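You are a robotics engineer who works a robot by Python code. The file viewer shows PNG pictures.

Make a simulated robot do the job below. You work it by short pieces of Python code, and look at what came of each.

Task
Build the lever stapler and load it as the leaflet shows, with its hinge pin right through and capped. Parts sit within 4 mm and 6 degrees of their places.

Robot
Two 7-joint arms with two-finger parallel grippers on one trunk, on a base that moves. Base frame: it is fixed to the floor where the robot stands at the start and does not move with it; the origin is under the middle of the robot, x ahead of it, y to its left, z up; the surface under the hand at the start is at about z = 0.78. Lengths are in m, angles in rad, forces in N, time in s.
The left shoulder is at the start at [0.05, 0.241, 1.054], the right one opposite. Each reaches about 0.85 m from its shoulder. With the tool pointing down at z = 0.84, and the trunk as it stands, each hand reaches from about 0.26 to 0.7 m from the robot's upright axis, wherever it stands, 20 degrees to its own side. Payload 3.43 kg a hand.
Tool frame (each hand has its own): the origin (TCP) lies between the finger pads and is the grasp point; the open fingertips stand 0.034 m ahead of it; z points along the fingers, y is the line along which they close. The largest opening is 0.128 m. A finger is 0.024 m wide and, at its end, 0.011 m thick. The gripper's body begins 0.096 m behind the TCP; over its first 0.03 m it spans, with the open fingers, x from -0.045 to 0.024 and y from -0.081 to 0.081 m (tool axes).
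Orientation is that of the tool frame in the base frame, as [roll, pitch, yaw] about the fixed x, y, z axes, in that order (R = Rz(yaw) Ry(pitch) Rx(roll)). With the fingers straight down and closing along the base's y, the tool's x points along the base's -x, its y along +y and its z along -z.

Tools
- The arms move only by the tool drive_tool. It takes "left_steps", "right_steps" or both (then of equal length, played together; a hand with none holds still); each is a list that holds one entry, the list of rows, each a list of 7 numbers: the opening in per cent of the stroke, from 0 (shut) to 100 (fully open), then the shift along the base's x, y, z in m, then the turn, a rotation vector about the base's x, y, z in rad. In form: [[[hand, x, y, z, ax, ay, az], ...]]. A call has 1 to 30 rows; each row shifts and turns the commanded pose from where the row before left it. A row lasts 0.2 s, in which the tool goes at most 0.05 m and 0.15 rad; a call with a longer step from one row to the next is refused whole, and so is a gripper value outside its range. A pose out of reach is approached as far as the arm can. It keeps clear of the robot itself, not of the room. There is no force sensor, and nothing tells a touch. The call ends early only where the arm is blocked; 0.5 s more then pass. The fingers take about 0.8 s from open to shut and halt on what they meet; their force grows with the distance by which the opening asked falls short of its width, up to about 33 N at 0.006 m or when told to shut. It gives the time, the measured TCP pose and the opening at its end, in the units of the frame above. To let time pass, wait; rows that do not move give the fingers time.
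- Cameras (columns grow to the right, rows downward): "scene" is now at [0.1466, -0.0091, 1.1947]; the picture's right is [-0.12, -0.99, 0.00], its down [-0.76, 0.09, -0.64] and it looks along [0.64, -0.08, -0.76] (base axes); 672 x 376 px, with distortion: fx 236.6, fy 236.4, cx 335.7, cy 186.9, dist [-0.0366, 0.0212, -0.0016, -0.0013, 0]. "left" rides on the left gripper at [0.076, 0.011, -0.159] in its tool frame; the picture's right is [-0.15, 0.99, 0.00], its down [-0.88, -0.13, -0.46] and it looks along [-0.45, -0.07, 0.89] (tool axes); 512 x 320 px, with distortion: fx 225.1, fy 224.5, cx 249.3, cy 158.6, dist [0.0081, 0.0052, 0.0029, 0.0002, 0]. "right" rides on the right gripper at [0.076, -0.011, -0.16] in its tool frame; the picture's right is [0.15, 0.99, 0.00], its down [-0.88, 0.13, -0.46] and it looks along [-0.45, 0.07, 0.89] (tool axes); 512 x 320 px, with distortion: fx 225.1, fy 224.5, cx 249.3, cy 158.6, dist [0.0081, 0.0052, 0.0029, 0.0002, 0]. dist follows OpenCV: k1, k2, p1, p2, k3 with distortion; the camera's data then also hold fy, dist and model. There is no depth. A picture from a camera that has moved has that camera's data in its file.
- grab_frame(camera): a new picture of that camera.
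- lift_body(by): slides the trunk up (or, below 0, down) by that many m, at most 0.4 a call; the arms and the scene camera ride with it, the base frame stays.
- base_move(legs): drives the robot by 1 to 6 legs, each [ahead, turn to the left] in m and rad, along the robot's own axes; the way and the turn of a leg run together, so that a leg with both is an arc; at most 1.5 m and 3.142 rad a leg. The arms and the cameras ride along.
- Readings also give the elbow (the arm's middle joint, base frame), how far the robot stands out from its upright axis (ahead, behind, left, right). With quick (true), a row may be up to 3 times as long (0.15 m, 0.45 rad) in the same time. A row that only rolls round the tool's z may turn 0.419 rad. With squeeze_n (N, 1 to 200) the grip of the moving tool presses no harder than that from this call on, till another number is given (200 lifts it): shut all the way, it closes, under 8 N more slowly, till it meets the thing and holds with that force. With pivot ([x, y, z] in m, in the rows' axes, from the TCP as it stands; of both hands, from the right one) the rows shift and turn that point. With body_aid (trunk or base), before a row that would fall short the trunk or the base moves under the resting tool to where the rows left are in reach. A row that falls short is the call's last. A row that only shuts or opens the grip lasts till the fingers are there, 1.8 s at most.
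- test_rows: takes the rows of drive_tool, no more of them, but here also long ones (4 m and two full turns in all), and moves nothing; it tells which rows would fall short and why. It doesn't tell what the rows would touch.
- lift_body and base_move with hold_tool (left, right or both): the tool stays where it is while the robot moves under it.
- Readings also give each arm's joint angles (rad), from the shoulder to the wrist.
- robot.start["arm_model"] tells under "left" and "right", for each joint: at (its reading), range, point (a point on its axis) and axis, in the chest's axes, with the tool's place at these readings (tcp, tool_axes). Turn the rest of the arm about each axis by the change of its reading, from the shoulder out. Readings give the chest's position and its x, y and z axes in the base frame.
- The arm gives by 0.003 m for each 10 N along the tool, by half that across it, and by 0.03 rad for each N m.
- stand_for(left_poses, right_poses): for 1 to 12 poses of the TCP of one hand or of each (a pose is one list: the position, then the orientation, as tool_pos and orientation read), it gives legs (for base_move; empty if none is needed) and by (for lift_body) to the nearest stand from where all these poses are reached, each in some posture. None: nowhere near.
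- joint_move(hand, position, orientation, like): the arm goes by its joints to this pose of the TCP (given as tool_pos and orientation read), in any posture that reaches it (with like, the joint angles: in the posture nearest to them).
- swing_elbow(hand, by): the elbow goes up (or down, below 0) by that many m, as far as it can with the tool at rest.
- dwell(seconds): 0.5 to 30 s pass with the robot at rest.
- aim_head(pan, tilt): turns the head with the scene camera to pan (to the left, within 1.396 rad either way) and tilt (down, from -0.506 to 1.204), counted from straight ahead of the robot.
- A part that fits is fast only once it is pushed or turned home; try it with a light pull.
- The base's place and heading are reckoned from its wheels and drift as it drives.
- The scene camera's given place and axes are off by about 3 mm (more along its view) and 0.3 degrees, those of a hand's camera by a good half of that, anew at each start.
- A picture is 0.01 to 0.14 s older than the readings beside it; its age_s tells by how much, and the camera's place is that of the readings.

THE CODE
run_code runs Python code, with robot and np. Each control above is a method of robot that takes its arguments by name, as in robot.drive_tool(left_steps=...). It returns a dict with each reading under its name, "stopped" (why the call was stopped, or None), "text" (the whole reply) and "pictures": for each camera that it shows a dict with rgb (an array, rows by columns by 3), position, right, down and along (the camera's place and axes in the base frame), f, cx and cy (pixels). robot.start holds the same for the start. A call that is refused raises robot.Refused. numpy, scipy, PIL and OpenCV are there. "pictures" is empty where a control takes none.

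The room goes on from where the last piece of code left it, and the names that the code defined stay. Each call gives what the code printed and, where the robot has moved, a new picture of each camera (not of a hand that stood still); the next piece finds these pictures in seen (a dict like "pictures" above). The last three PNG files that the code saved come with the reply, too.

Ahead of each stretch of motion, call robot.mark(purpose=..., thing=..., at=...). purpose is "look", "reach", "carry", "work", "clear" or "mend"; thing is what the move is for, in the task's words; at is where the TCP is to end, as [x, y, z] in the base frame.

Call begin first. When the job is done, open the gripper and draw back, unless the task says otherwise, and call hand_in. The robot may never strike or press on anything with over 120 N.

Request:
begin()

```text
The code runs in /workdir/runs/start0.
t: 0.0
left_tool_pos: [0.334, 0.1645, 1.0399]
left_orientation: [-3.14, -0.002, -3.139]
left_opening: 0.1281
left_joint angles: [1.892, 0.703, -1.159, 1.976, -1.058, 2.011, -1.698]
left_elbow: [0.2823, 0.4276, 1.1384]
right_tool_pos: [0.2828, -0.1113, 1.0783]
right_orientation: [3.142, 0.0, 3.141]
right_opening: 0.128
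right_joint angles: [1.991, 0.515, -1.082, 1.96, -0.906, 2.011, -1.449]
right_elbow: [0.2995, -0.378, 1.1758]
trunk travel left (down, up): [-0.225, 0.176]
robot x, y, heading: [0.0016, 0.0043, -0.001]
stands out: [0.379, 0.28, 0.496, 0.446]
chest position: [0.0012, -0.0002, 1.0544]
chest axes: [[1.0, 0.0, 0.0], [0.0, 1.0, 0.0], [0.0, 0.0, 1.0]]
head pan, tilt: [-0.119, 0.871]
at 0 s; pictures: scene, right, left
```

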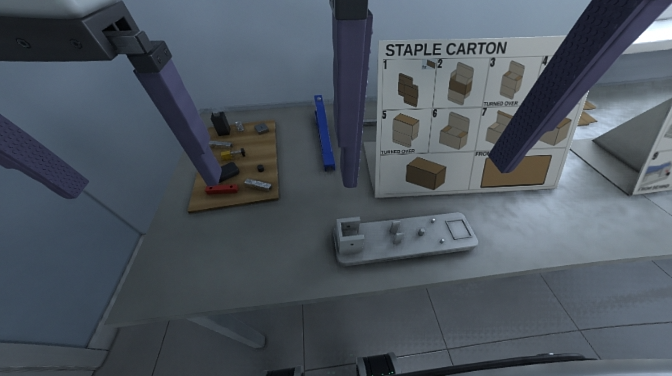

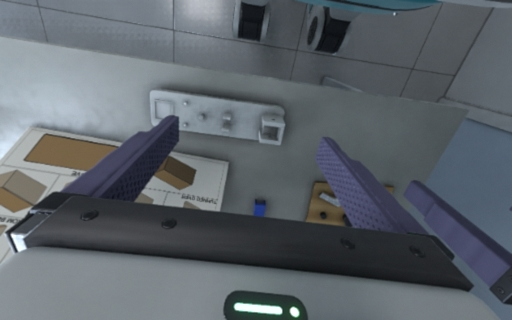

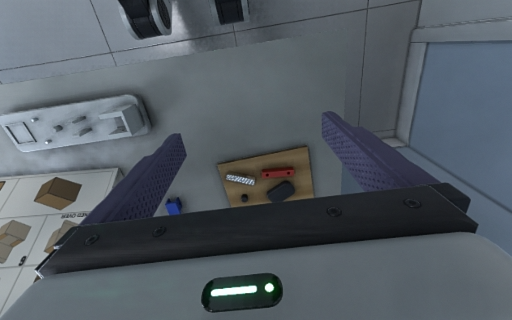

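```python
import numpy as np, cv2
from PIL import Image
print(robot.start.keys())
for k,v in robot.start.items():
    if k!='pictures': print(k, v)
for c,p in robot.start['pictures'].items():
    print(c, {k:(v if k!='rgb' else v.shape) for k,v in p.items()})
def up(rgb, box=None, s=3, name='a.png'):
    im = rgb if box is None else rgb[box[1]:box[3], box[0]:box[2]]
    im = cv2.resize(im, None, fx=s, fy=s, interpolation=cv2.INTER_CUBIC)
    Image.fromarray(im).save(name)
P=robot.start['pictures']
up(P['scene']['rgb'], None, 2.5, 'scene.png')
up(P['scene']['rgb'], (170,80,350,230), 7, 'scene_b.png')
up(P['scene']['rgb'], (320,190,500,280), 7, 'scene_c.png')
```

```text
dict_keys(['stopped', 'text', 't', 'left_tool_pos', 'left_orientation', 'left_opening', 'left_joint angles', 'left_elbow', 'right_tool_pos', 'right_orientation', 'right_opening', 'right_joint angles', 'right_elbow', 'trunk travel left (down, up)', 'robot x, y, heading', 'stands out', 'chest position', 'chest axes', 'head pan, tilt', 'pictures', 'arm_model'])
stopped None
text t: 0.0
left_tool_pos: [0.334, 0.1645, 1.0399]
left_orientation: [-3.14, -0.002, -3.139]
left_opening: 0.1281
left_joint angles: [1.892, 0.703, -1.159, 1.976, -1.058, 2.011, -1.698]
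left_elbow: [0.2823, 0.4276, 1.1384]
right_tool_pos: [0.2828, -0.1113, 1.0783]
right_orientation: [3.142, 0.0, 3.141]
right_opening: 0.128
right_joint angles: [1.991, 0.515, -1.082, 1.96, -0.906, 2.011, -1.449]
right_elbow: [0.2995, -0.378, 1.1758]
trunk travel left (down, up): [-0.225, 0.176]
robot x, y, heading: [0.0016, 0.0043, -0.001]
stands out: [0.379, 0.28, 0.496, 0.446]
chest position: [0.0012, -0.0002, 1.0544]
chest axes: [[1.0, 0.0, 0.0], [0.0, 1.0, 0.0], [0.0, 0.0, 1.0]]
head pan, tilt: [-0.119, 0.871]
t 0.0
left_tool_pos [0.334, 0.1645, 1.0399]
left_orientation [-3.14, -0.002, -3.139]
left_opening 0.1281
left_joint angles [1.892, 0.703, -1.159, 1.976, -1.058, 2.011, -1.698]
left_elbow [0.2823, 0.4276, 1.1384]
right_tool_pos [0.2828, -0.1113, 1.0783]
right_orientation [3.142, 0.0, 3.141]
right_opening 0.128
right_joint angles [1.991, 0.515, -1.082, 1.96, -0.906, 2.011, -1.449]
right_elbow [0.2995, -0.378, 1.1758]
trunk travel left (down, up) [-0.225, 0.176]
robot x, y, heading [0.0016, 0.0043, -0.001]
stands out [0.379, 0.28, 0.496, 0.446]
chest position [0.0012, -0.0002, 1.0544]
chest axes [[1.0, 0.0, 0.0], [0.0, 1.0, 0.0], [0.0, 0.0, 1.0]]
head pan, tilt [-0.119, 0.871]
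arm_model {'left': {'at': [1.89124, 0.70407, -1.15872, 1.97659, -1.05697, 2.00992, -1.69751], 'range': [[-1.15192, 2.96706], [-0.40143, 2.56563], [-2.56563, 2.56563], [0.03491, 2.51327], [-2.86234, 2.86234], [-2.00713, 2.00713], [-3.00197, 3.00197]], 'point': [[0.05, 0.1767, 0.0], [0.05, 0.2411, 0.0], [0.1173, 0.3013, 0.0223], [0.283, 0.4278, 0.0858], [0.3108, 0.3481, 0.1356], [0.3345, 0.1651, 0.2225], [0.3344, 0.165, 0.1675]], 'axis': [[0.0, -1.0, 0.0], [-0.315, 0.0, 0.9491], [-0.7234, -0.6473, -0.2401], [0.5347, -0.3053, -0.788], [-0.1157, 0.8972, -0.4262], [0.9918, 0.1278, -0.0003], [0.0001, 0.0011, 1.0]], 'slides': [False, False, False, False, False, False, False], 'tcp': [0.3344, 0.1648, -0.0135], 'tool_axes': [[-1.0, -0.0014, 0.0001], [-0.0014, 1.0, -0.0011], [-0.0001, -0.0011, -1.0]]}, 'right': {'at': [1.9909, 0.51417, -1.08298, 1.95966, -0.90652, 2.00992, -1.44775], 'range': [[-1.15192, 2.96706], [-0.40143, 2.56563], [-2.56563, 2.56563], [0.03491, 2.51327], [-2.86234, 2.86234], [-2.00713, 2.00713], [-3.00197, 3.00197]], 'point': [[0.05, -0.1768, 0.0], [0.05, -0.2412, 0.0], [0.1239, -0.2869, 0.033], [0.3006, -0.3782, 0.1222], [0.3061, -0.2953, 0.1742], [0.2835, -0.1121, 0.261], [0.2835, -0.1121, 0.206]], 'axis': [[0.0, -1.0, 0.0], [0.4078, 0.0, -0.9131], [0.795, -0.4918, 0.3551], [-0.5708, -0.4082, 0.7125], [-0.1112, 0.8981, 0.4254], [-0.9924, -0.1229, -0.0001], [0.0, 0.0002, -1.0]], 'slides': [False, False, False, False, False, False, False], 'tcp': [0.2835, -0.112, 0.025], 'tool_axes': [[-1.0, -0.0002, 0.0], [-0.0002, 1.0, 0.0002], [0.0, 0.0002, -1.0]]}}
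scene {'position': array([ 0.1466, -0.0091,  1.1947]), 'right': array([-0.1182, -0.993 ,  0.    ]), 'down': array([-0.7593,  0.0904, -0.6444]), 'along': array([ 0.6399, -0.0762, -0.7647]), 'f': 236.6, 'cx': 335.7, 'cy': 186.9, 'fy': 236.4, 'dist': array([-0.0366,  0.0212, -0.0016, -0.0013,  0.    ]), 'model': 'radial', 'age_s': 0.032, 'rgb': (376, 672, 3)}
right {'position': array([ 0.2076, -0.1228,  1.2391]), 'right': array([-1.477e-01,  9.890e-01,  5.000e-04]), 'down': array([0.8801, 0.1312, 0.4564]), 'along': array([ 0.4512,  0.0679, -0.8898]), 'f': 225.1, 'cx': 249.3, 'cy': 158.6, 'fy': 224.5, 'dist': array([0.0081, 0.0052, 0.0029, 0.0002, 0.    ]), 'model': 'radial', 'age_s': 0.024, 'rgb': (320, 512, 3)}
left {'position': array([0.2579, 0.1758, 1.1995]), 'right': array([ 0.1439,  0.9896, -0.    ]), 'down': array([ 0.8809, -0.128 ,  0.4556]), 'along': array([ 0.4509, -0.0656, -0.8901]), 'f': 225.1, 'cx': 249.3, 'cy': 158.6, 'fy': 224.5, 'dist': array([0.0081, 0.0052, 0.0029, 0.0002, 0.    ]), 'model': 'radial', 'age_s': 0.034, 'rgb': (320, 512, 3)}
at 0 s; pictures: scene.png, scene_b.png, scene_c.png
```

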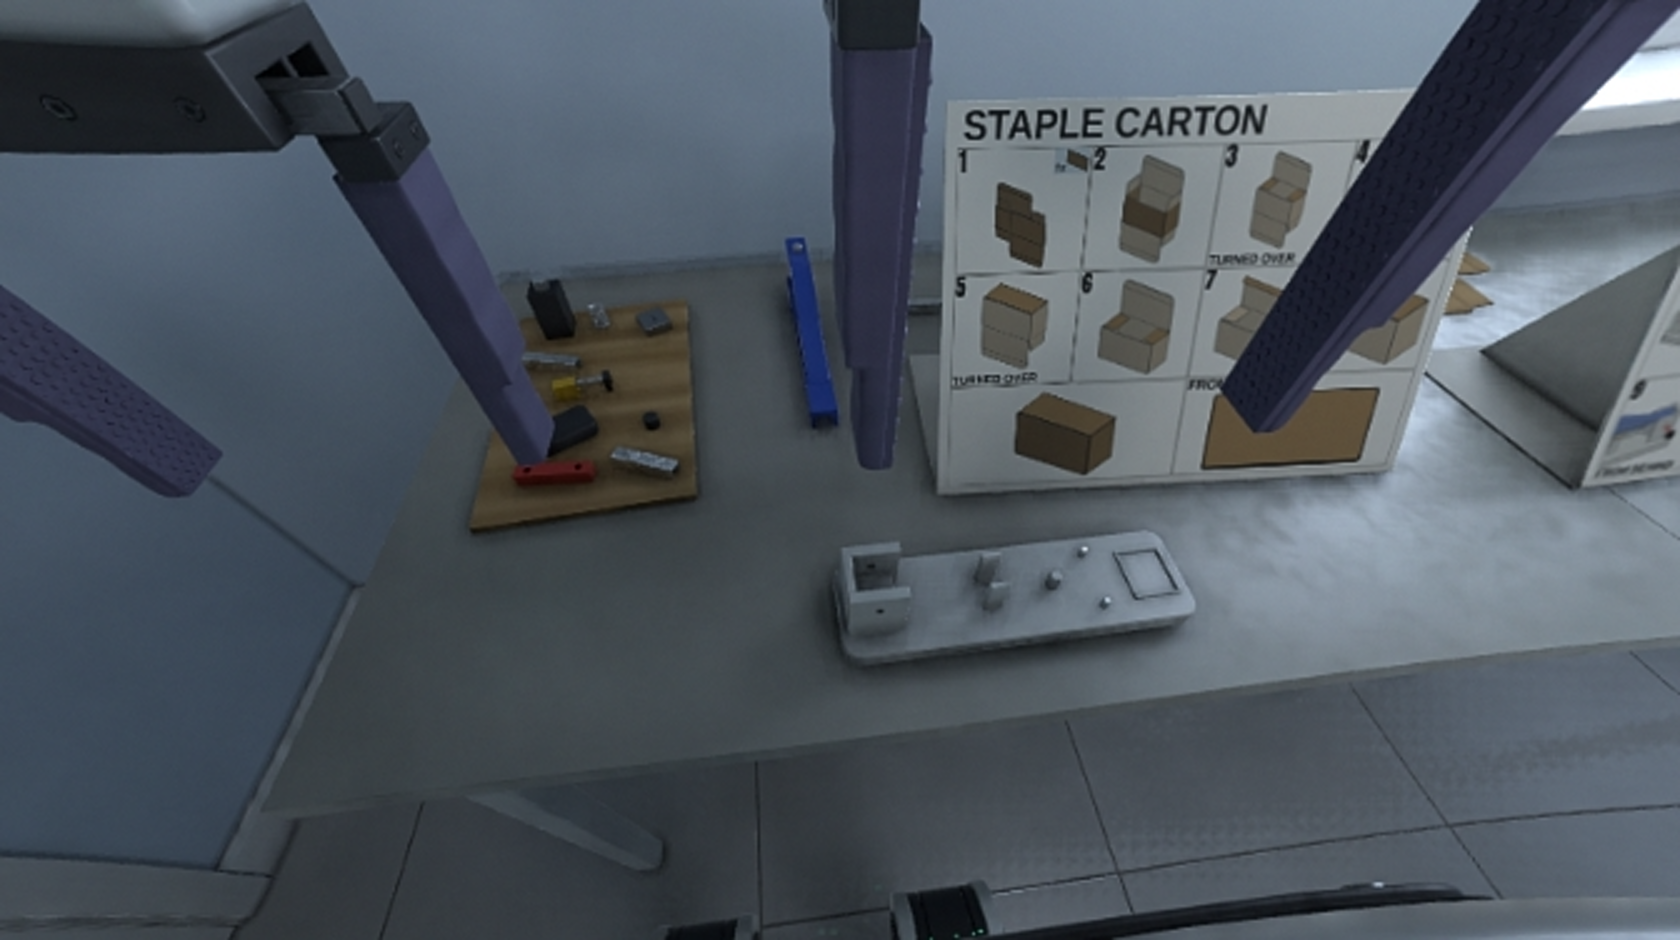

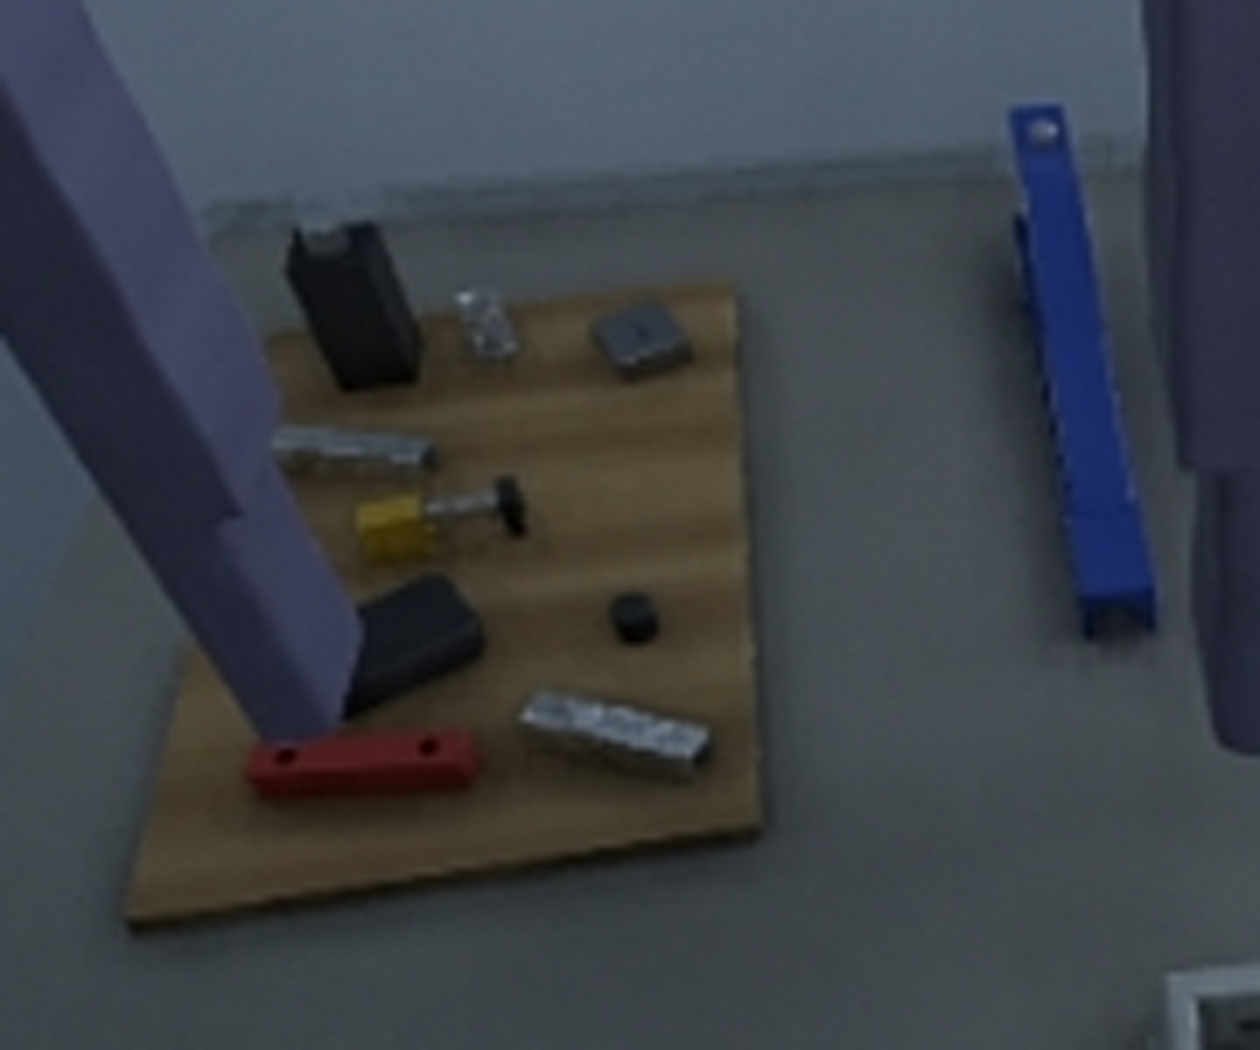

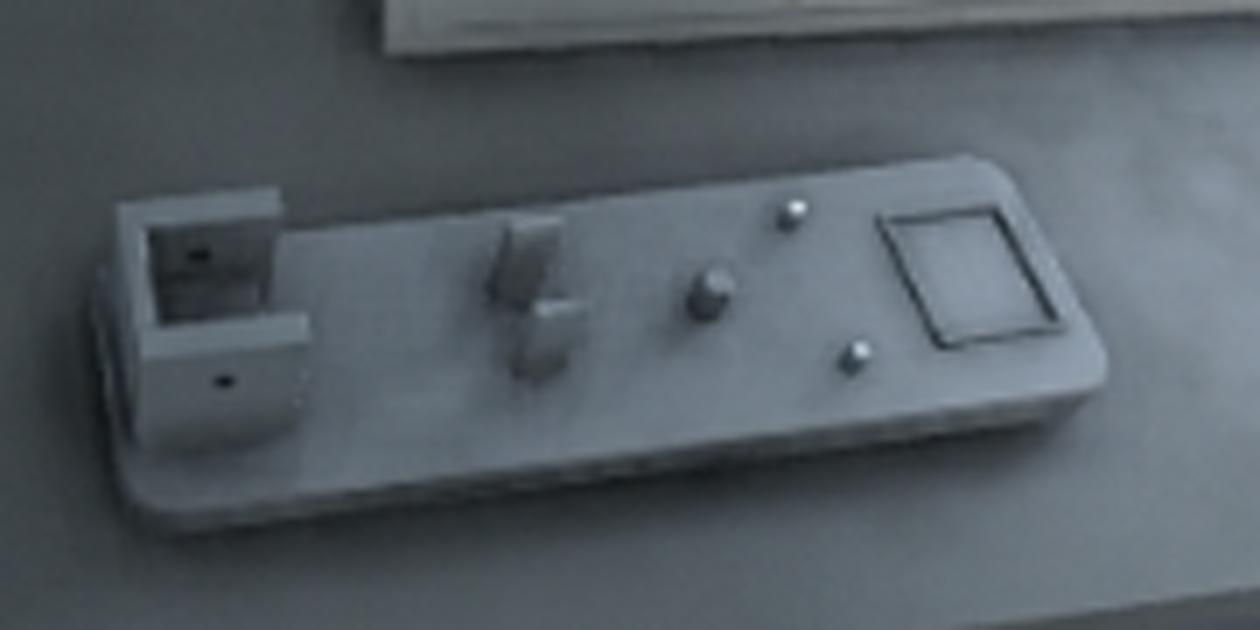

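```python
robot.mark(purpose="look", thing="leaflet", at=list(robot.start['right_tool_pos']))
r=robot.aim_head(pan=-0.95, tilt=0.6)
print(r['text'])
p=robot.grab_frame(camera='scene')
print(p.keys())
pp=p['pictures']['scene']
up(pp['rgb'],None,2.5,'scene.png')
```

```text
t: 1.6
left_tool_pos: [0.334, 0.1645, 1.0399]
left_orientation: [-3.14, -0.002, -3.139]
left_opening: 0.1281
left_joint angles: [1.892, 0.703, -1.159, 1.976, -1.058, 2.011, -1.698]
left_elbow: [0.2823, 0.4276, 1.1384]
right_tool_pos: [0.2828, -0.1113, 1.0783]
right_orientation: [3.142, 0.0, 3.141]
right_opening: 0.128
right_joint angles: [1.991, 0.515, -1.082, 1.96, -0.906, 2.011, -1.449]
right_elbow: [0.2995, -0.378, 1.1758]
trunk travel left (down, up): [-0.225, 0.176]
robot x, y, heading: [0.0016, 0.0043, -0.001]
stands out: [0.379, 0.28, 0.496, 0.446]
chest position: [0.0012, -0.0002, 1.0544]
chest axes: [[1.0, 0.0, 0.0], [0.0, 1.0, 0.0], [0.0, 0.0, 1.0]]
head pan, tilt: [-0.949, 0.602]
dict_keys(['stopped', 'text', 'taken', 'pictures'])
at 2 s; pictures: scene, scene.png
```

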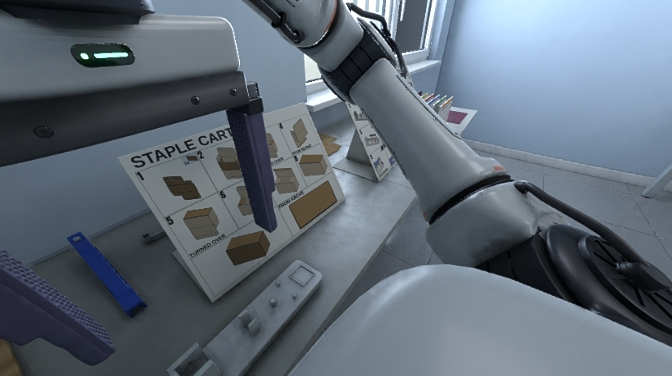

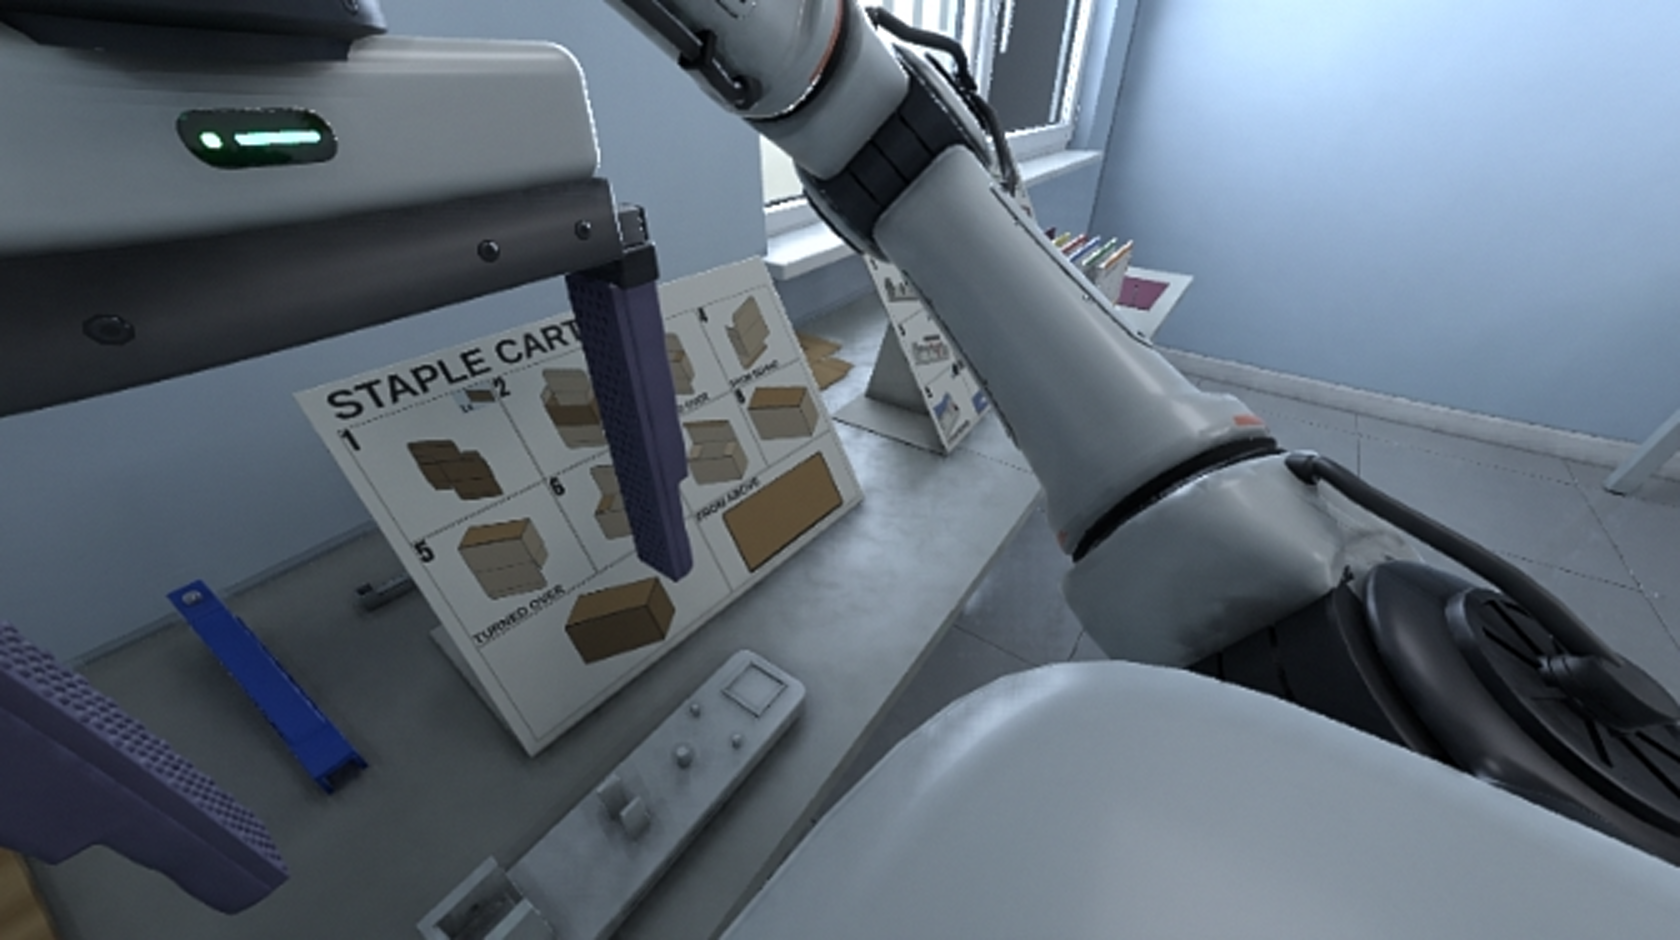

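```python
from scipy.spatial.transform import Rotation as Rot
def K(p): return np.array([[p['f'],0,p['cx']],[0,p.get('fy',p['f']),p['cy']],[0,0,1.]])
def Rc(p):
    R=np.array([p['right'],p['down'],p['along']]).T
    u,s,vt=np.linalg.svd(R); return u@vt
def ray(p,uv):
    n=cv2.undistortPoints(np.array([[uv]],float),K(p),np.array(p['dist'],float))[0,0]
    d=Rc(p)@np.array([n[0],n[1],1.]); return d/np.linalg.norm(d)
def onz(p,uv,z):
    d=ray(p,uv); o=np.array(p['position']); return o+d*(z-o[2])/d[2]
def proj(p,X):
    X=np.atleast_2d(np.array(X,float))
    Xc=(X-np.array(p['position']))@Rc(p)
    uv,_=cv2.projectPoints(Xc,np.zeros(3),np.zeros(3),K(p),np.array(p['dist'],float))
    return uv.reshape(-1,2)
def tri(obs):
    A=np.zeros((3,3));b=np.zeros(3)
    for p,uv in obs:
        d=ray(p,uv);M=np.eye(3)-np.outer(d,d);A+=M;b+=M@np.array(p['position'])
    X=np.linalg.solve(A,b)
    return X,[np.round(proj(p,X)[0]-np.array(uv),2) for p,uv in obs]
np.set_printoptions(precision=4,suppress=True,linewidth=160)
S0=P['scene'];S1=pp;L0=P['left'];R0=P['right']
def f25(u,v): return ((u+0.5)/2.5-0.5,(v+0.5)/2.5-0.5)
for n,uv in dict(leaf2_bl=(1579,487),leaf2_back=(1425,372),leaf1_bl=(938,494),leaf1_br=(1392,470),base_nl=(850,665),base_nr=(1195,612),board_nl=(471,530),board_nr=(697,498),board_fr=(689,303),lever_n=(824,428),lever_f=(797,262),tab_nl=(262,808),tab_nr=(1680,638),tab_far=(700,265),mag=(920,310)).items():
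    print(n,onz(S0,f25(*uv),0.78))
for n,uv in dict(leaf2_bl=(947,454),leaf2_bm=(985,418),leaf1_br=(861,500),mag=(362,605),mag2=(412,588)).items():
    print(n,onz(S1,f25(*uv),0.78))
up(S1['rgb'],(320,50,460,200),7,'a.png')
up(L0['rgb'],None,3,'b.png')
up(R0['rgb'],None,3,'c.png')
```

```text
leaf2_bl [ 0.3911 -0.7074  0.78  ]
leaf2_back [ 0.5523 -0.6958  0.78  ]
leaf1_bl [ 0.4534 -0.133   0.78  ]
leaf1_br [ 0.4294 -0.5604  0.78  ]
base_nl [ 0.3087 -0.0357  0.78  ]
base_nr [ 0.3169 -0.3047  0.78  ]
board_nl [0.4618 0.2689 0.78  ]
board_nr [0.4741 0.0787 0.78  ]
board_fr [0.773  0.0992 0.78  ]
lever_n [ 0.546 -0.041  0.78 ]
lever_f [ 0.849  -0.0364  0.78  ]
tab_nl [0.2605 0.3383 0.78  ]
tab_nr [ 0.2578 -0.6413  0.78  ]
tab_far [0.8571 0.089  0.78  ]
mag [ 0.7261 -0.1738  0.78  ]
leaf2_bl [ 0.3933 -0.7008  0.78  ]
leaf2_bm [ 0.3922 -0.8225  0.78  ]
leaf1_br [ 0.4311 -0.5484  0.78  ]
mag [ 0.7346 -0.1207  0.78  ]
mag2 [ 0.719  -0.1603  0.78  ]
at 2 s; pictures: a.png, b.png, c.png
```

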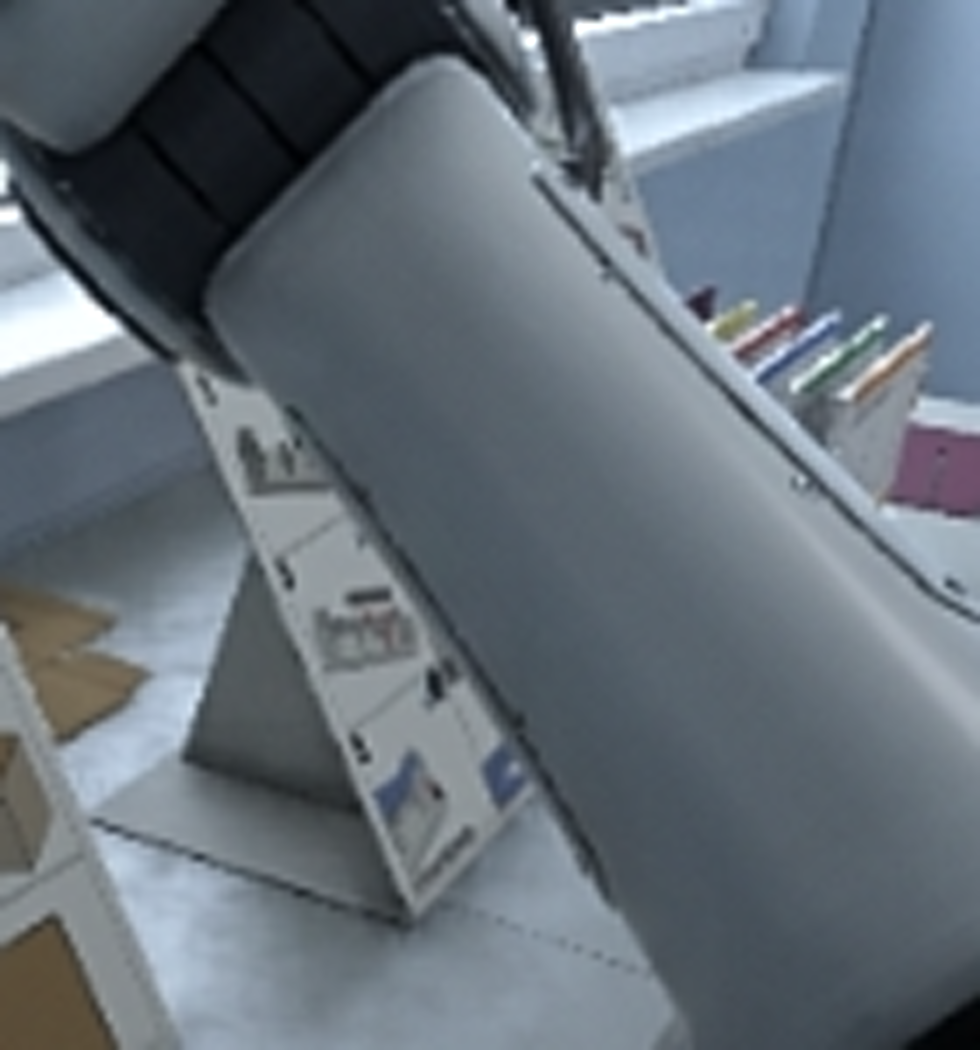

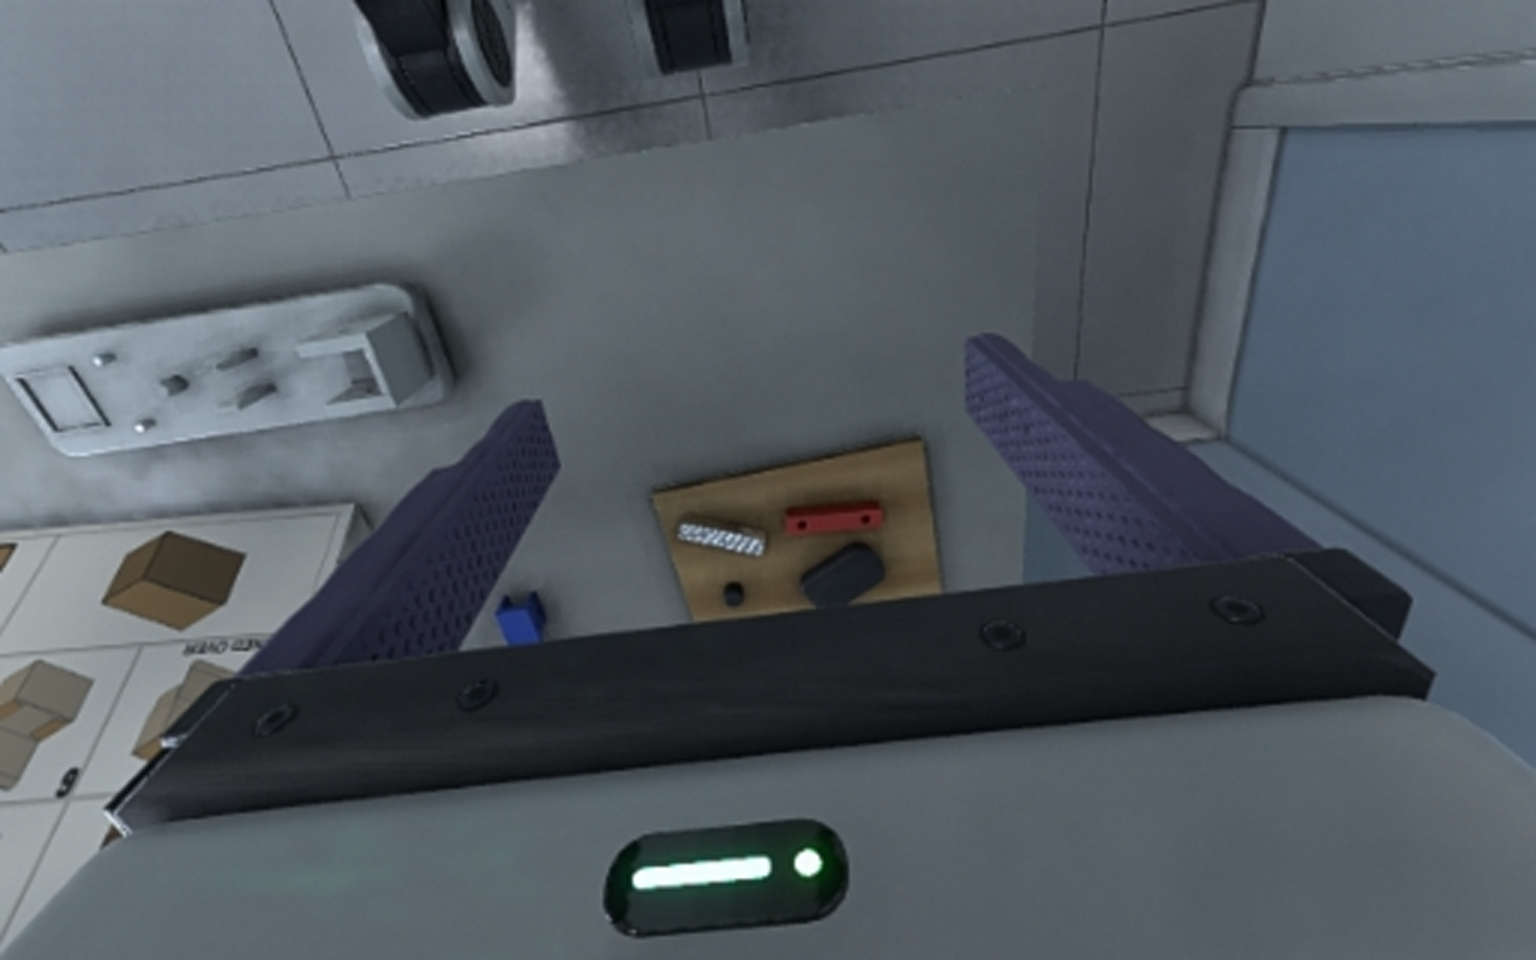

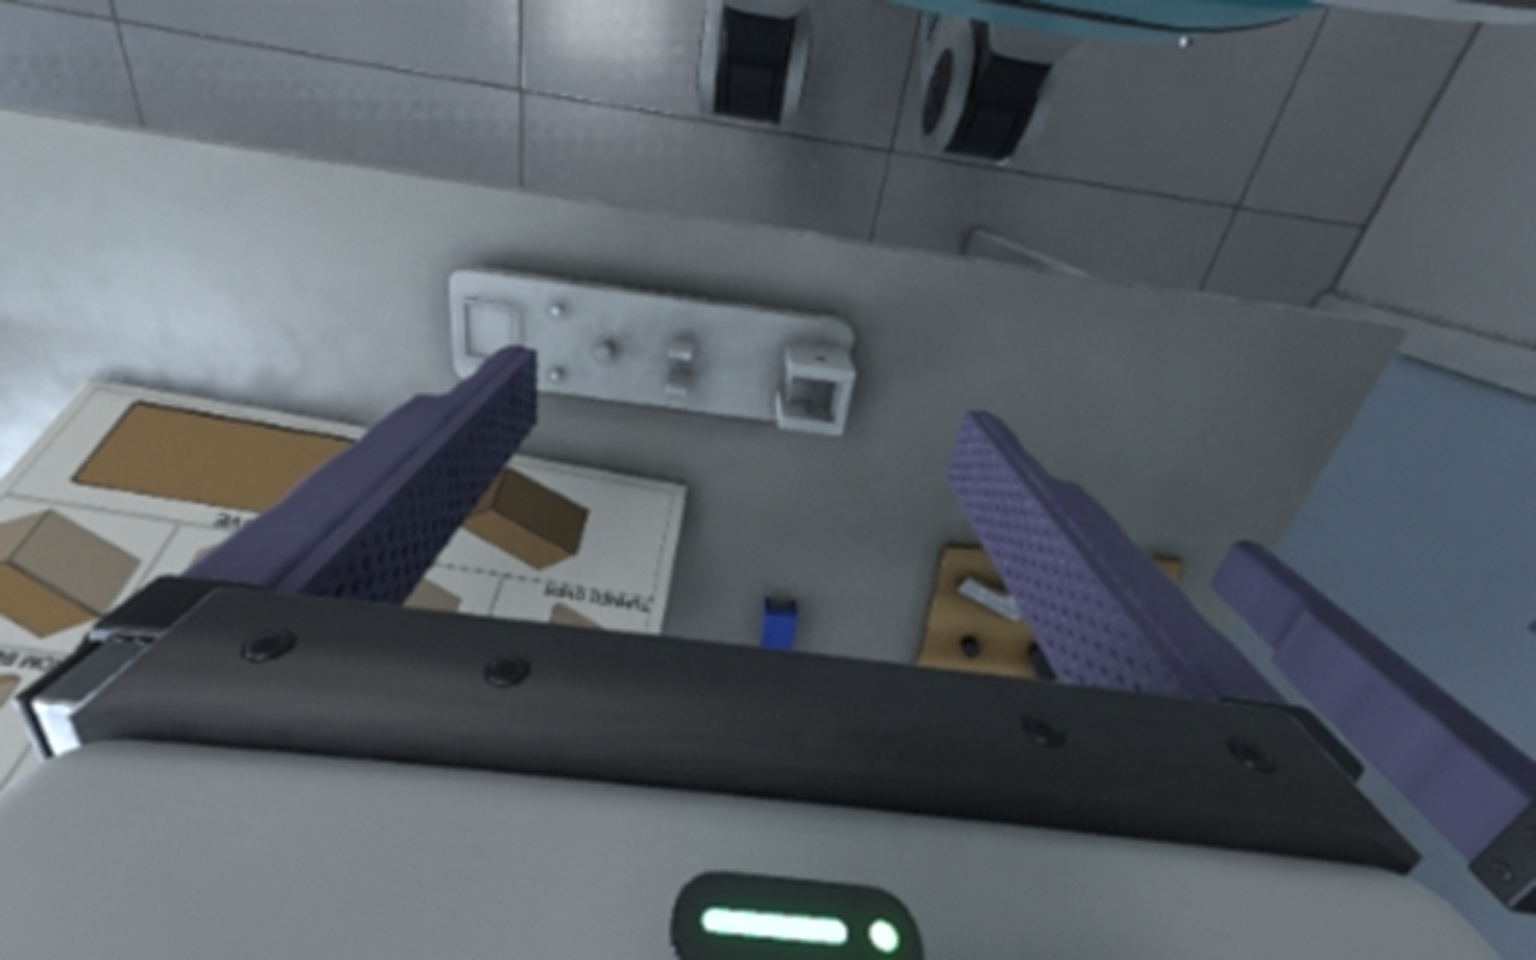

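```python
from scipy.spatial.transform import Slerp
ST={'r':robot.start}
def Rof(o): return Rot.from_euler('xyz',o).as_matrix()
def meas(h,r=None):
    r=r or ST['r']; return np.array(r[h+'_tool_pos']),Rof(r[h+'_orientation'])
CMD={h:[*meas(h),100.] for h in ('left','right')}
RD=np.diag([-1.,1,-1])
def Rz(a): return Rot.from_euler('z',a,degrees=True).as_matrix()
def Ry(a): return Rot.from_euler('y',a,degrees=True).as_matrix()
def Rx(a): return Rot.from_euler('x',a,degrees=True).as_matrix()
def ori(yaw=0,tilt=0,side=0): # tilt>0: fingers point ahead
    return Rz(yaw)@Ry(-tilt)@Rx(side)@RD
def plan(h,wps,v=0.04,w=0.12,start=None):
    """wps: list of (pos,R,open[,v]); returns rows, end"""
    p,R,o=start or CMD[h]; rows=[]
    for wp in wps:
        p1=p if wp[0] is None else np.array(wp[0],float); R1=R if wp[1] is None else wp[1]; o1=o if wp[2] is None else wp[2]
        vv=wp[3] if len(wp)>3 else v
        rv=Rot.from_matrix(R1@R.T).as_rotvec()
        n=max(1,int(np.ceil(max(np.linalg.norm(p1-p)/vv,np.linalg.norm(rv)/w)-1e-9)))
        for i in range(n):
            rows.append([float(o1)]+list(map(float,(p1-p)/n))+list(map(float,rv/n)))
        p,R,o=p1,R1,o1
    return rows,[p,R,o]
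def show(r,h):
    p,R=meas(h,r); c=CMD[h]
    print(h,'t',r['t'],'pos',p,'err(mm)',np.round((p-c[0])*1000,1),'rot err(deg)',np.round(np.degrees(Rot.from_matrix(R@c[1].T).as_rotvec()),2),'open',r[h+'_opening'],'stopped',r['stopped'])
    print('  joints',r[h+'_joint angles'],'elbow',r[h+'_elbow'],'chest',r['chest position'])
def go(h,wps,v=0.04,w=0.12,**kw):
    rows,end=plan(h,wps,v,w)
    for i in range(0,len(rows),30):
        r=robot.drive_tool(**{h+'_steps':[rows[i:i+30]]},**kw); ST['r']=r
        if r['stopped']: print(r['text']); break
    CMD[h]=end; show(r,h); return r
def test(h,wps,start=None):
    rows,end=plan(h,wps,v=10,w=10,start=start)
    r=robot.test_rows(**{h+'_steps':[rows]}); print(r['text']); return r
def grab(c,n=1):
    ps=[robot.grab_frame(camera=c)['pictures'][c] for i in range(n)]
    p=dict(ps[-1]); p['avg']=np.mean([q['rgb'].astype(np.float32) for q in ps],0); return p
print(onz(S0,f25(948,101),1.05),onz(S0,f25(948,101),1.07),onz(S0,f25(948,101),1.03))
Rv=ori(-20,53)
print(Rv)
test('right',[((0.29,-0.5,1.06),ori(-10,25),100),((0.333,-0.86,1.025),Rv,100)])
```

```text
[ 0.5853 -0.1361  1.05  ] [ 0.5247 -0.1185  1.07  ] [ 0.6459 -0.1536  1.03  ]
[[-0.5655  0.342   0.7505]
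 [ 0.2058  0.9397 -0.2731]
 [-0.7986  0.     -0.6018]]
right hand would fall short: row 1, 2 (row 1: joint 1, 6 at its end (1 is at the shoulder); short by 0.135 m and 0.157 rad; another posture of the arm reaches the last pose; with body_aid the robot looks for a place from which the rows are in reach)
at 2 s; pictures: scene
```

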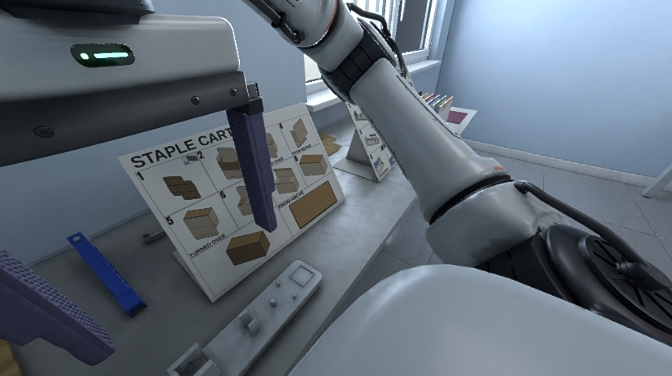

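```python
from scipy.optimize import least_squares
AM=robot.start['arm_model']
def fk(h,q,chest=None,full=False):
    m=AM[h]; R=np.eye(3); t=np.zeros(3); pts=[]
    for i in range(7):
        a=np.array(m['axis'][i]);a=a/np.linalg.norm(a); p=np.array(m['point'][i])
        pts.append(R@p+t)
        Ri=Rot.from_rotvec(a*(q[i]-m['at'][i])).as_matrix()
        t=R@(p-Ri@p)+t; R=R@Ri
    c=np.array(chest if chest is not None else ST['r']['chest position'])
    T=np.array(m['tool_axes']).T
    out=(R@np.array(m['tcp'])+t+c, R@T)
    return out+(np.array(pts)+c,) if full else out
def ik(h,p,R,q0,chest=None,reg=0.003,margin=0.03):
    rg=np.array(AM[h]['range']); lo=rg[:,0]+margin; hi=rg[:,1]-margin
    q0=np.clip(np.array(q0,float),lo+1e-4,hi-1e-4)
    def f(q):
        pp,RR=fk(h,q,chest); return np.r_[pp-p,0.2*Rot.from_matrix(RR@R.T).as_rotvec(),reg*(q-q0)]
    s=least_squares(f,q0,bounds=(lo,hi)); e=f(s.x)
    return s.x,np.linalg.norm(e[:3]),np.linalg.norm(e[3:6])/0.2
qR=robot.start['right_joint angles'];qL=robot.start['left_joint angles']
print(fk('right',qR))
q=qR
for s in np.linspace(0,1,9):
    p=CMD['right'][0]*(1-s)+s*np.array((0.333,-0.86,1.025)); R=ori(-20*s,53*s)
    q,e1,e2=ik('right',p,R,q); print(p,q,round(e1,4),round(e2,3),fk('right',q,full=True)[2][3])
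for wps in ([((0.40,-0.5,1.06),ori(-15,45),100),((0.333,-0.86,1.025),Rv,100)],
            [((0.36,-0.3,1.04),ori(-15,40),100),((0.36,-0.6,1.02),ori(-20,53),100),((0.333,-0.86,1.025),Rv,100)],
            [((0.36,-0.3,1.04),ori(-15,40),100),((0.36,-0.6,1.02),ori(-30,53),100),((0.333,-0.86,1.0),ori(-30,53),100)]):
    test('right',wps)
```

```text
(array([ 0.2846, -0.1126,  1.0796]), array([[-1.    , -0.0015,  0.0004],
       [-0.0015,  1.    , -0.    ],
       [-0.0004, -0.    , -1.    ]]))
[ 0.2828 -0.1113  1.0783] [ 2.0271  0.5283 -1.1253  1.9664 -0.8911  1.9771 -1.4648] 0.0 0.0 [ 0.296  -0.382   1.1841]
[ 0.2891 -0.2049  1.0716] [ 2.1337  0.8897 -1.2105  2.1315 -0.9081  1.9771 -1.6629] 0.0 0.0 [ 0.2249 -0.4704  1.1723]
[ 0.2954 -0.2985  1.065 ] [ 2.379   1.2421 -1.4667  2.2062 -1.0118  1.9771 -1.9711] 0.0001 0.0 [ 0.1319 -0.5284  1.1418]
[ 0.3016 -0.3921  1.0583] [ 2.9371  1.5013 -2.0574  2.1874 -1.2267  1.9771 -2.2872] 0.012 0.014 [ 0.0684 -0.5494  1.0909]
[ 0.3079 -0.4856  1.0516] [ 2.1082  1.747  -1.219   2.0811 -1.4414  1.9771 -2.6434] 0.0003 0.002 [ 0.017  -0.5499  1.042 ]
[ 0.3142 -0.5792  1.045 ] [ 2.0998  1.8737 -1.2657  1.8993 -1.5936  1.8238 -2.9486] 0.0 0.0 [-0.0159 -0.543   1.0222]
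[ 0.3205 -0.6728  1.0383] [ 1.5368  2.0117 -1.0135  1.7731 -1.5751  1.3943 -2.972 ] 0.0132 0.136 [-0.0652 -0.529   1.069 ]
[ 0.3267 -0.7664  1.0317] [ 1.2432  2.0785 -1.0277  1.6233 -1.5723  0.9772 -2.972 ] 0.0209 0.248 [-0.0739 -0.5207  1.1079]
[ 0.333 -0.86   1.025] [ 1.0443  2.0385 -1.0814  1.4103 -1.5717  0.6199 -2.972 ] 0.0273 0.337 [-0.0512 -0.5261  1.1248]
right hand would fall short: row 2 (row 2: joint 7 at its end (1 is at the shoulder); short by 0.218 m and 0.105 rad; another posture of the arm reaches the last pose; with body_aid the robot looks for a place from which the rows are in reach)
right hand would fall short: row 3 (row 3: joint 7 at its end (1 is at the shoulder); short by 0.194 m and 0.0 rad; another posture of the arm reaches the last pose; with body_aid the robot looks for a place from which the rows are in reach)
right hand would fall short: row 3 (row 3: joint 7 at its end (1 is at the shoulder); short by 0.106 m and 0.0 rad; another posture of the arm reaches the last pose; with body_aid the robot looks for a place from which the rows are in reach)
at 2 s; pictures: scene
```

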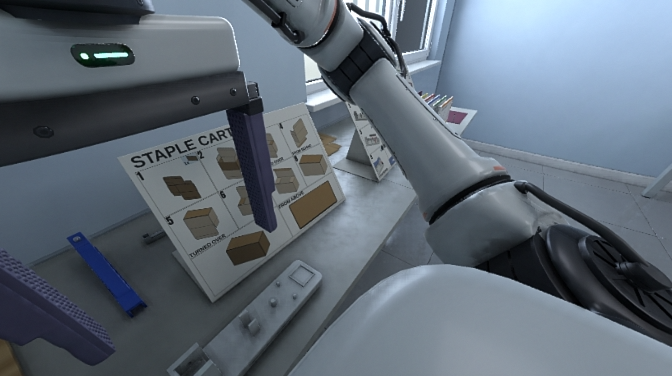

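```python
def ori2(yaw=0,tilt=0,side=0): return ori(yaw,tilt,side)@Rz(180)
pv=np.array((0.306,-0.87,0.95)); Rv=ori2(-18,78)
sols=[]
rng=np.random.default_rng(0)
for k in range(30):
    q0=np.array(qR)+rng.normal(0,0.8,7)
    q,e1,e2=ik('right',pv,Rv,q0)
    if e1<1e-3 and e2<0.01: sols.append(q)
sols.sort(key=lambda q:np.linalg.norm(q-qR))
for q in sols[:10]: print(q,np.linalg.norm(q-qR),fk('right',q,full=True)[2][3])
q1=sols[0]
for s in np.linspace(0,1,11):
    p,R,pts=fk('right',np.array(qR)*(1-s)+s*q1,full=True); print(p,R[:,2],R[:,0],pts[3])
```

```text
[ 2.2716  2.0384 -1.8323  0.9476 -0.8726  0.8287 -1.1989] 2.3343016648416346 [-0.039  -0.5269  0.9715]
[ 2.201   2.0298 -1.8343  0.9472 -0.7866  0.8039 -1.2305] 2.3343667549122418 [-0.0426 -0.5279  0.9795]
[ 2.4551  2.0605 -1.8209  0.9475 -1.0884  0.9042 -1.1329] 2.3523193710482686 [-0.0265 -0.5241  0.9517]
[ 2.5534  2.0726 -1.8115  0.9487 -1.2002  0.9486 -1.1056] 2.3728526520345348 [-0.0181 -0.5226  0.9419]
[ 2.6683  2.0858 -1.7973  0.9485 -1.3258  1.0057 -1.084 ] 2.4043562792070863 [-0.0066 -0.5208  0.9316]
[ 2.9371  2.1146 -1.7537  0.9493 -1.6078  1.147  -1.0668] 2.512278169281157 [ 0.0256 -0.5169  0.9132]
[ 1.5588  1.9618 -1.7901  0.9461  0.031   0.7016 -1.6074] 2.5351628122028234 [-0.0489 -0.5355  1.0512]
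[ 0.1595  0.9993  1.4663  0.9482 -1.9776  1.3418 -1.1137] 3.579834437258085 [ 0.0773 -0.5129  0.9058]
[ 0.5628  0.988   1.5688  0.9472 -2.3975  1.5267 -1.2467] 3.5799896318679303 [ 0.1333 -0.5113  0.9243]
[-0.4171  1.0503  1.3509  0.9456 -1.382   1.0339 -1.0805] 3.7882414922476557 [-0.0003 -0.5201  0.9272]
[ 0.2846 -0.1126  1.0796] [ 0.0004 -0.     -1.    ] [-1.     -0.0015 -0.0004] [ 0.3017 -0.3786  1.1766]
[ 0.322  -0.1222  1.0964] [-0.0311  0.1901 -0.9813] [-0.9647  0.2513  0.0792] [ 0.2774 -0.4188  1.1721]
[ 0.3671 -0.1462  1.117 ] [ 0.0131  0.3833 -0.9235] [-0.8633  0.4704  0.183 ] [ 0.2485 -0.4551  1.1636]
[ 0.4151 -0.1896  1.1386] [ 0.128   0.5454 -0.8283] [-0.7095  0.6339  0.3078] [ 0.2157 -0.4865  1.1511]
[ 0.4594 -0.2553  1.1573] [ 0.2969  0.6462 -0.7031] [-0.5228  0.7261  0.4466] [ 0.18   -0.5125  1.1346]
[ 0.4926 -0.3429  1.1682] [ 0.494   0.6644 -0.5608] [-0.3254  0.7394  0.5894] [ 0.1423 -0.5323  1.1142]
[ 0.5074 -0.4487  1.1658] [ 0.6886  0.5918 -0.4192] [-0.1396  0.6754  0.7241] [ 0.1037 -0.5455  1.0904]
[ 0.4979 -0.5653  1.1453] [ 0.8503  0.4342 -0.2975] [0.0155 0.5443 0.8387] [ 0.0653 -0.5516  1.0635]
[ 0.4608 -0.6824  1.1029] [ 0.9537  0.2115 -0.214 ] [0.1266 0.3632 0.9231] [ 0.0281 -0.5505  1.0342]
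[ 0.3959 -0.788   1.0374] [ 0.9822 -0.046  -0.1822] [0.1871 0.1532 0.9703] [-0.007  -0.5422  1.0033]
[ 0.306 -0.87   0.95 ] [ 0.9303 -0.3023 -0.2078] [ 0.1976 -0.0642  0.9782] [-0.039  -0.5269  0.9715]
at 2 s; pictures: none, as the robot has not moved
```

```python
from scipy.interpolate import CubicSpline, PchipInterpolator
from scipy.spatial.transform import RotationSpline
def smooth(h,wps,v=0.045,w=0.135,ease=True,start=None):
    """smooth path through wps [(pos,R,open)], returns list of single-row waypoints"""
    p0,R0_,o0=start or CMD[h]
    Ps=[p0];Rs=[R0_];Os=[o0]
    for wp in wps:
        Ps.append(Ps[-1] if wp[0] is None else np.array(wp[0],float));Rs.append(Rs[-1] if wp[1] is None else wp[1]);Os.append(Os[-1] if wp[2] is None else wp[2])
    t=[0]
    for i in range(1,len(Ps)):
        t.append(t[-1]+max(np.linalg.norm(Ps[i]-Ps[i-1])/v,Rot.from_matrix(Rs[i]@Rs[i-1].T).magnitude()/w,1e-3))
    fp=PchipInterpolator(t,np.array(Ps)); sl=Slerp(t,Rot.from_matrix(np.array(Rs)))
    tt=np.linspace(0,t[-1],600); pp_=fp(tt); rr=sl(tt)
    d=np.maximum(np.linalg.norm(np.diff(pp_,axis=0),axis=1)/v,(rr[1:]*rr[:-1].inv()).magnitude()/w)+1e-9
    s=np.r_[0,np.cumsum(d)]; L=s[-1]
    if ease and L>2:
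        n=int(np.ceil(L+0.9)); wts=np.ones(n); wts[0]=0.6; wts[-1]=0.5
    else:
        n=max(1,int(np.ceil(L))); wts=np.ones(n)
    ss=np.cumsum(wts)/wts.sum()*L; ts=np.clip(np.interp(ss,s,tt),0,t[-1])
    out=[]
    for x in ts:
        k=min(np.searchsorted(t,x-1e-9),len(t)-1)
        out.append((fp(x),sl(x).as_matrix(),Os[max(k,1)],0.05))
    return out
def flow(h,wps,v=0.045,w=0.135,**kw): return go(h,smooth(h,wps,v,w),v=0.05,w=0.15,**kw)
def tflow(h,wps,v=0.045,w=0.135,start=None):
    sm=smooth(h,wps,v,w,start=start); print(len(sm),'rows')
    if len(sm)>30: sm=sm[::-2][::-1]
    return test(h,sm,start=start)
def Rq(s): return fk('right',np.array(qR)*(1-s)+s*q1)[1]
W=[((0.38,-0.22,1.11),Rq(0.3),100),((0.42,-0.39,1.12),Rq(0.5),100),((0.42,-0.6,1.09),Rq(0.7),100),((0.37,-0.77,1.02),Rq(0.87),100),(pv,Rv,100)]
t=tflow('right',W); print(t)
```

```text
27 rows
every row is in reach
{'stopped': None, 'text': 'every row is in reach', 'every row is in reach': '', 'pictures': {}}
at 2 s; pictures: scene
```

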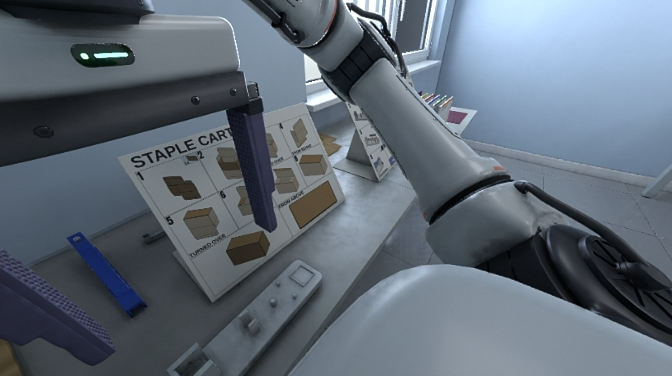

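```python
def onplane(p,uv,n,X0):
    d=ray(p,uv); o=np.array(p['position']); n=np.array(n,float); return o+d*((np.array(X0)-o)@n)/(d@n)
e=onplane(S1,f25(866,258),(0,1,0),(0,-0.70,0)); print(e)
xs=0.392+(e[0]-0.392)*(1.0-0.78)/(e[2]-0.78); print('x of leaflet at z=1.0',xs)
if xs>0.44:
    robot.mark(purpose="look", thing="stapler leaflet", at=list(map(float,pv)))
    r=flow('right',W)
    LF=grab('right',8)
    up(LF['avg'].clip(0,255).astype(np.uint8),(0,0,512,240),3.5,'leaf.png')
```

```text
[ 0.5311 -0.7     1.0181]
x of leaflet at z=1.0 0.5205223739710296
right t 7.4 pos [ 0.3083 -0.8726  0.9519] err(mm) [ 2.3 -2.6  1.9] rot err(deg) [ 0.11 -0.14  0.37] open 0.128 stopped None
  joints [1.792, 1.967, -1.803, 0.922, -0.283, 0.728, -1.443] elbow [-0.0478, -0.5357, 1.0239] chest [0.0002, -0.0003, 1.0506]
at 7 s; pictures: scene, right, leaf.png
```

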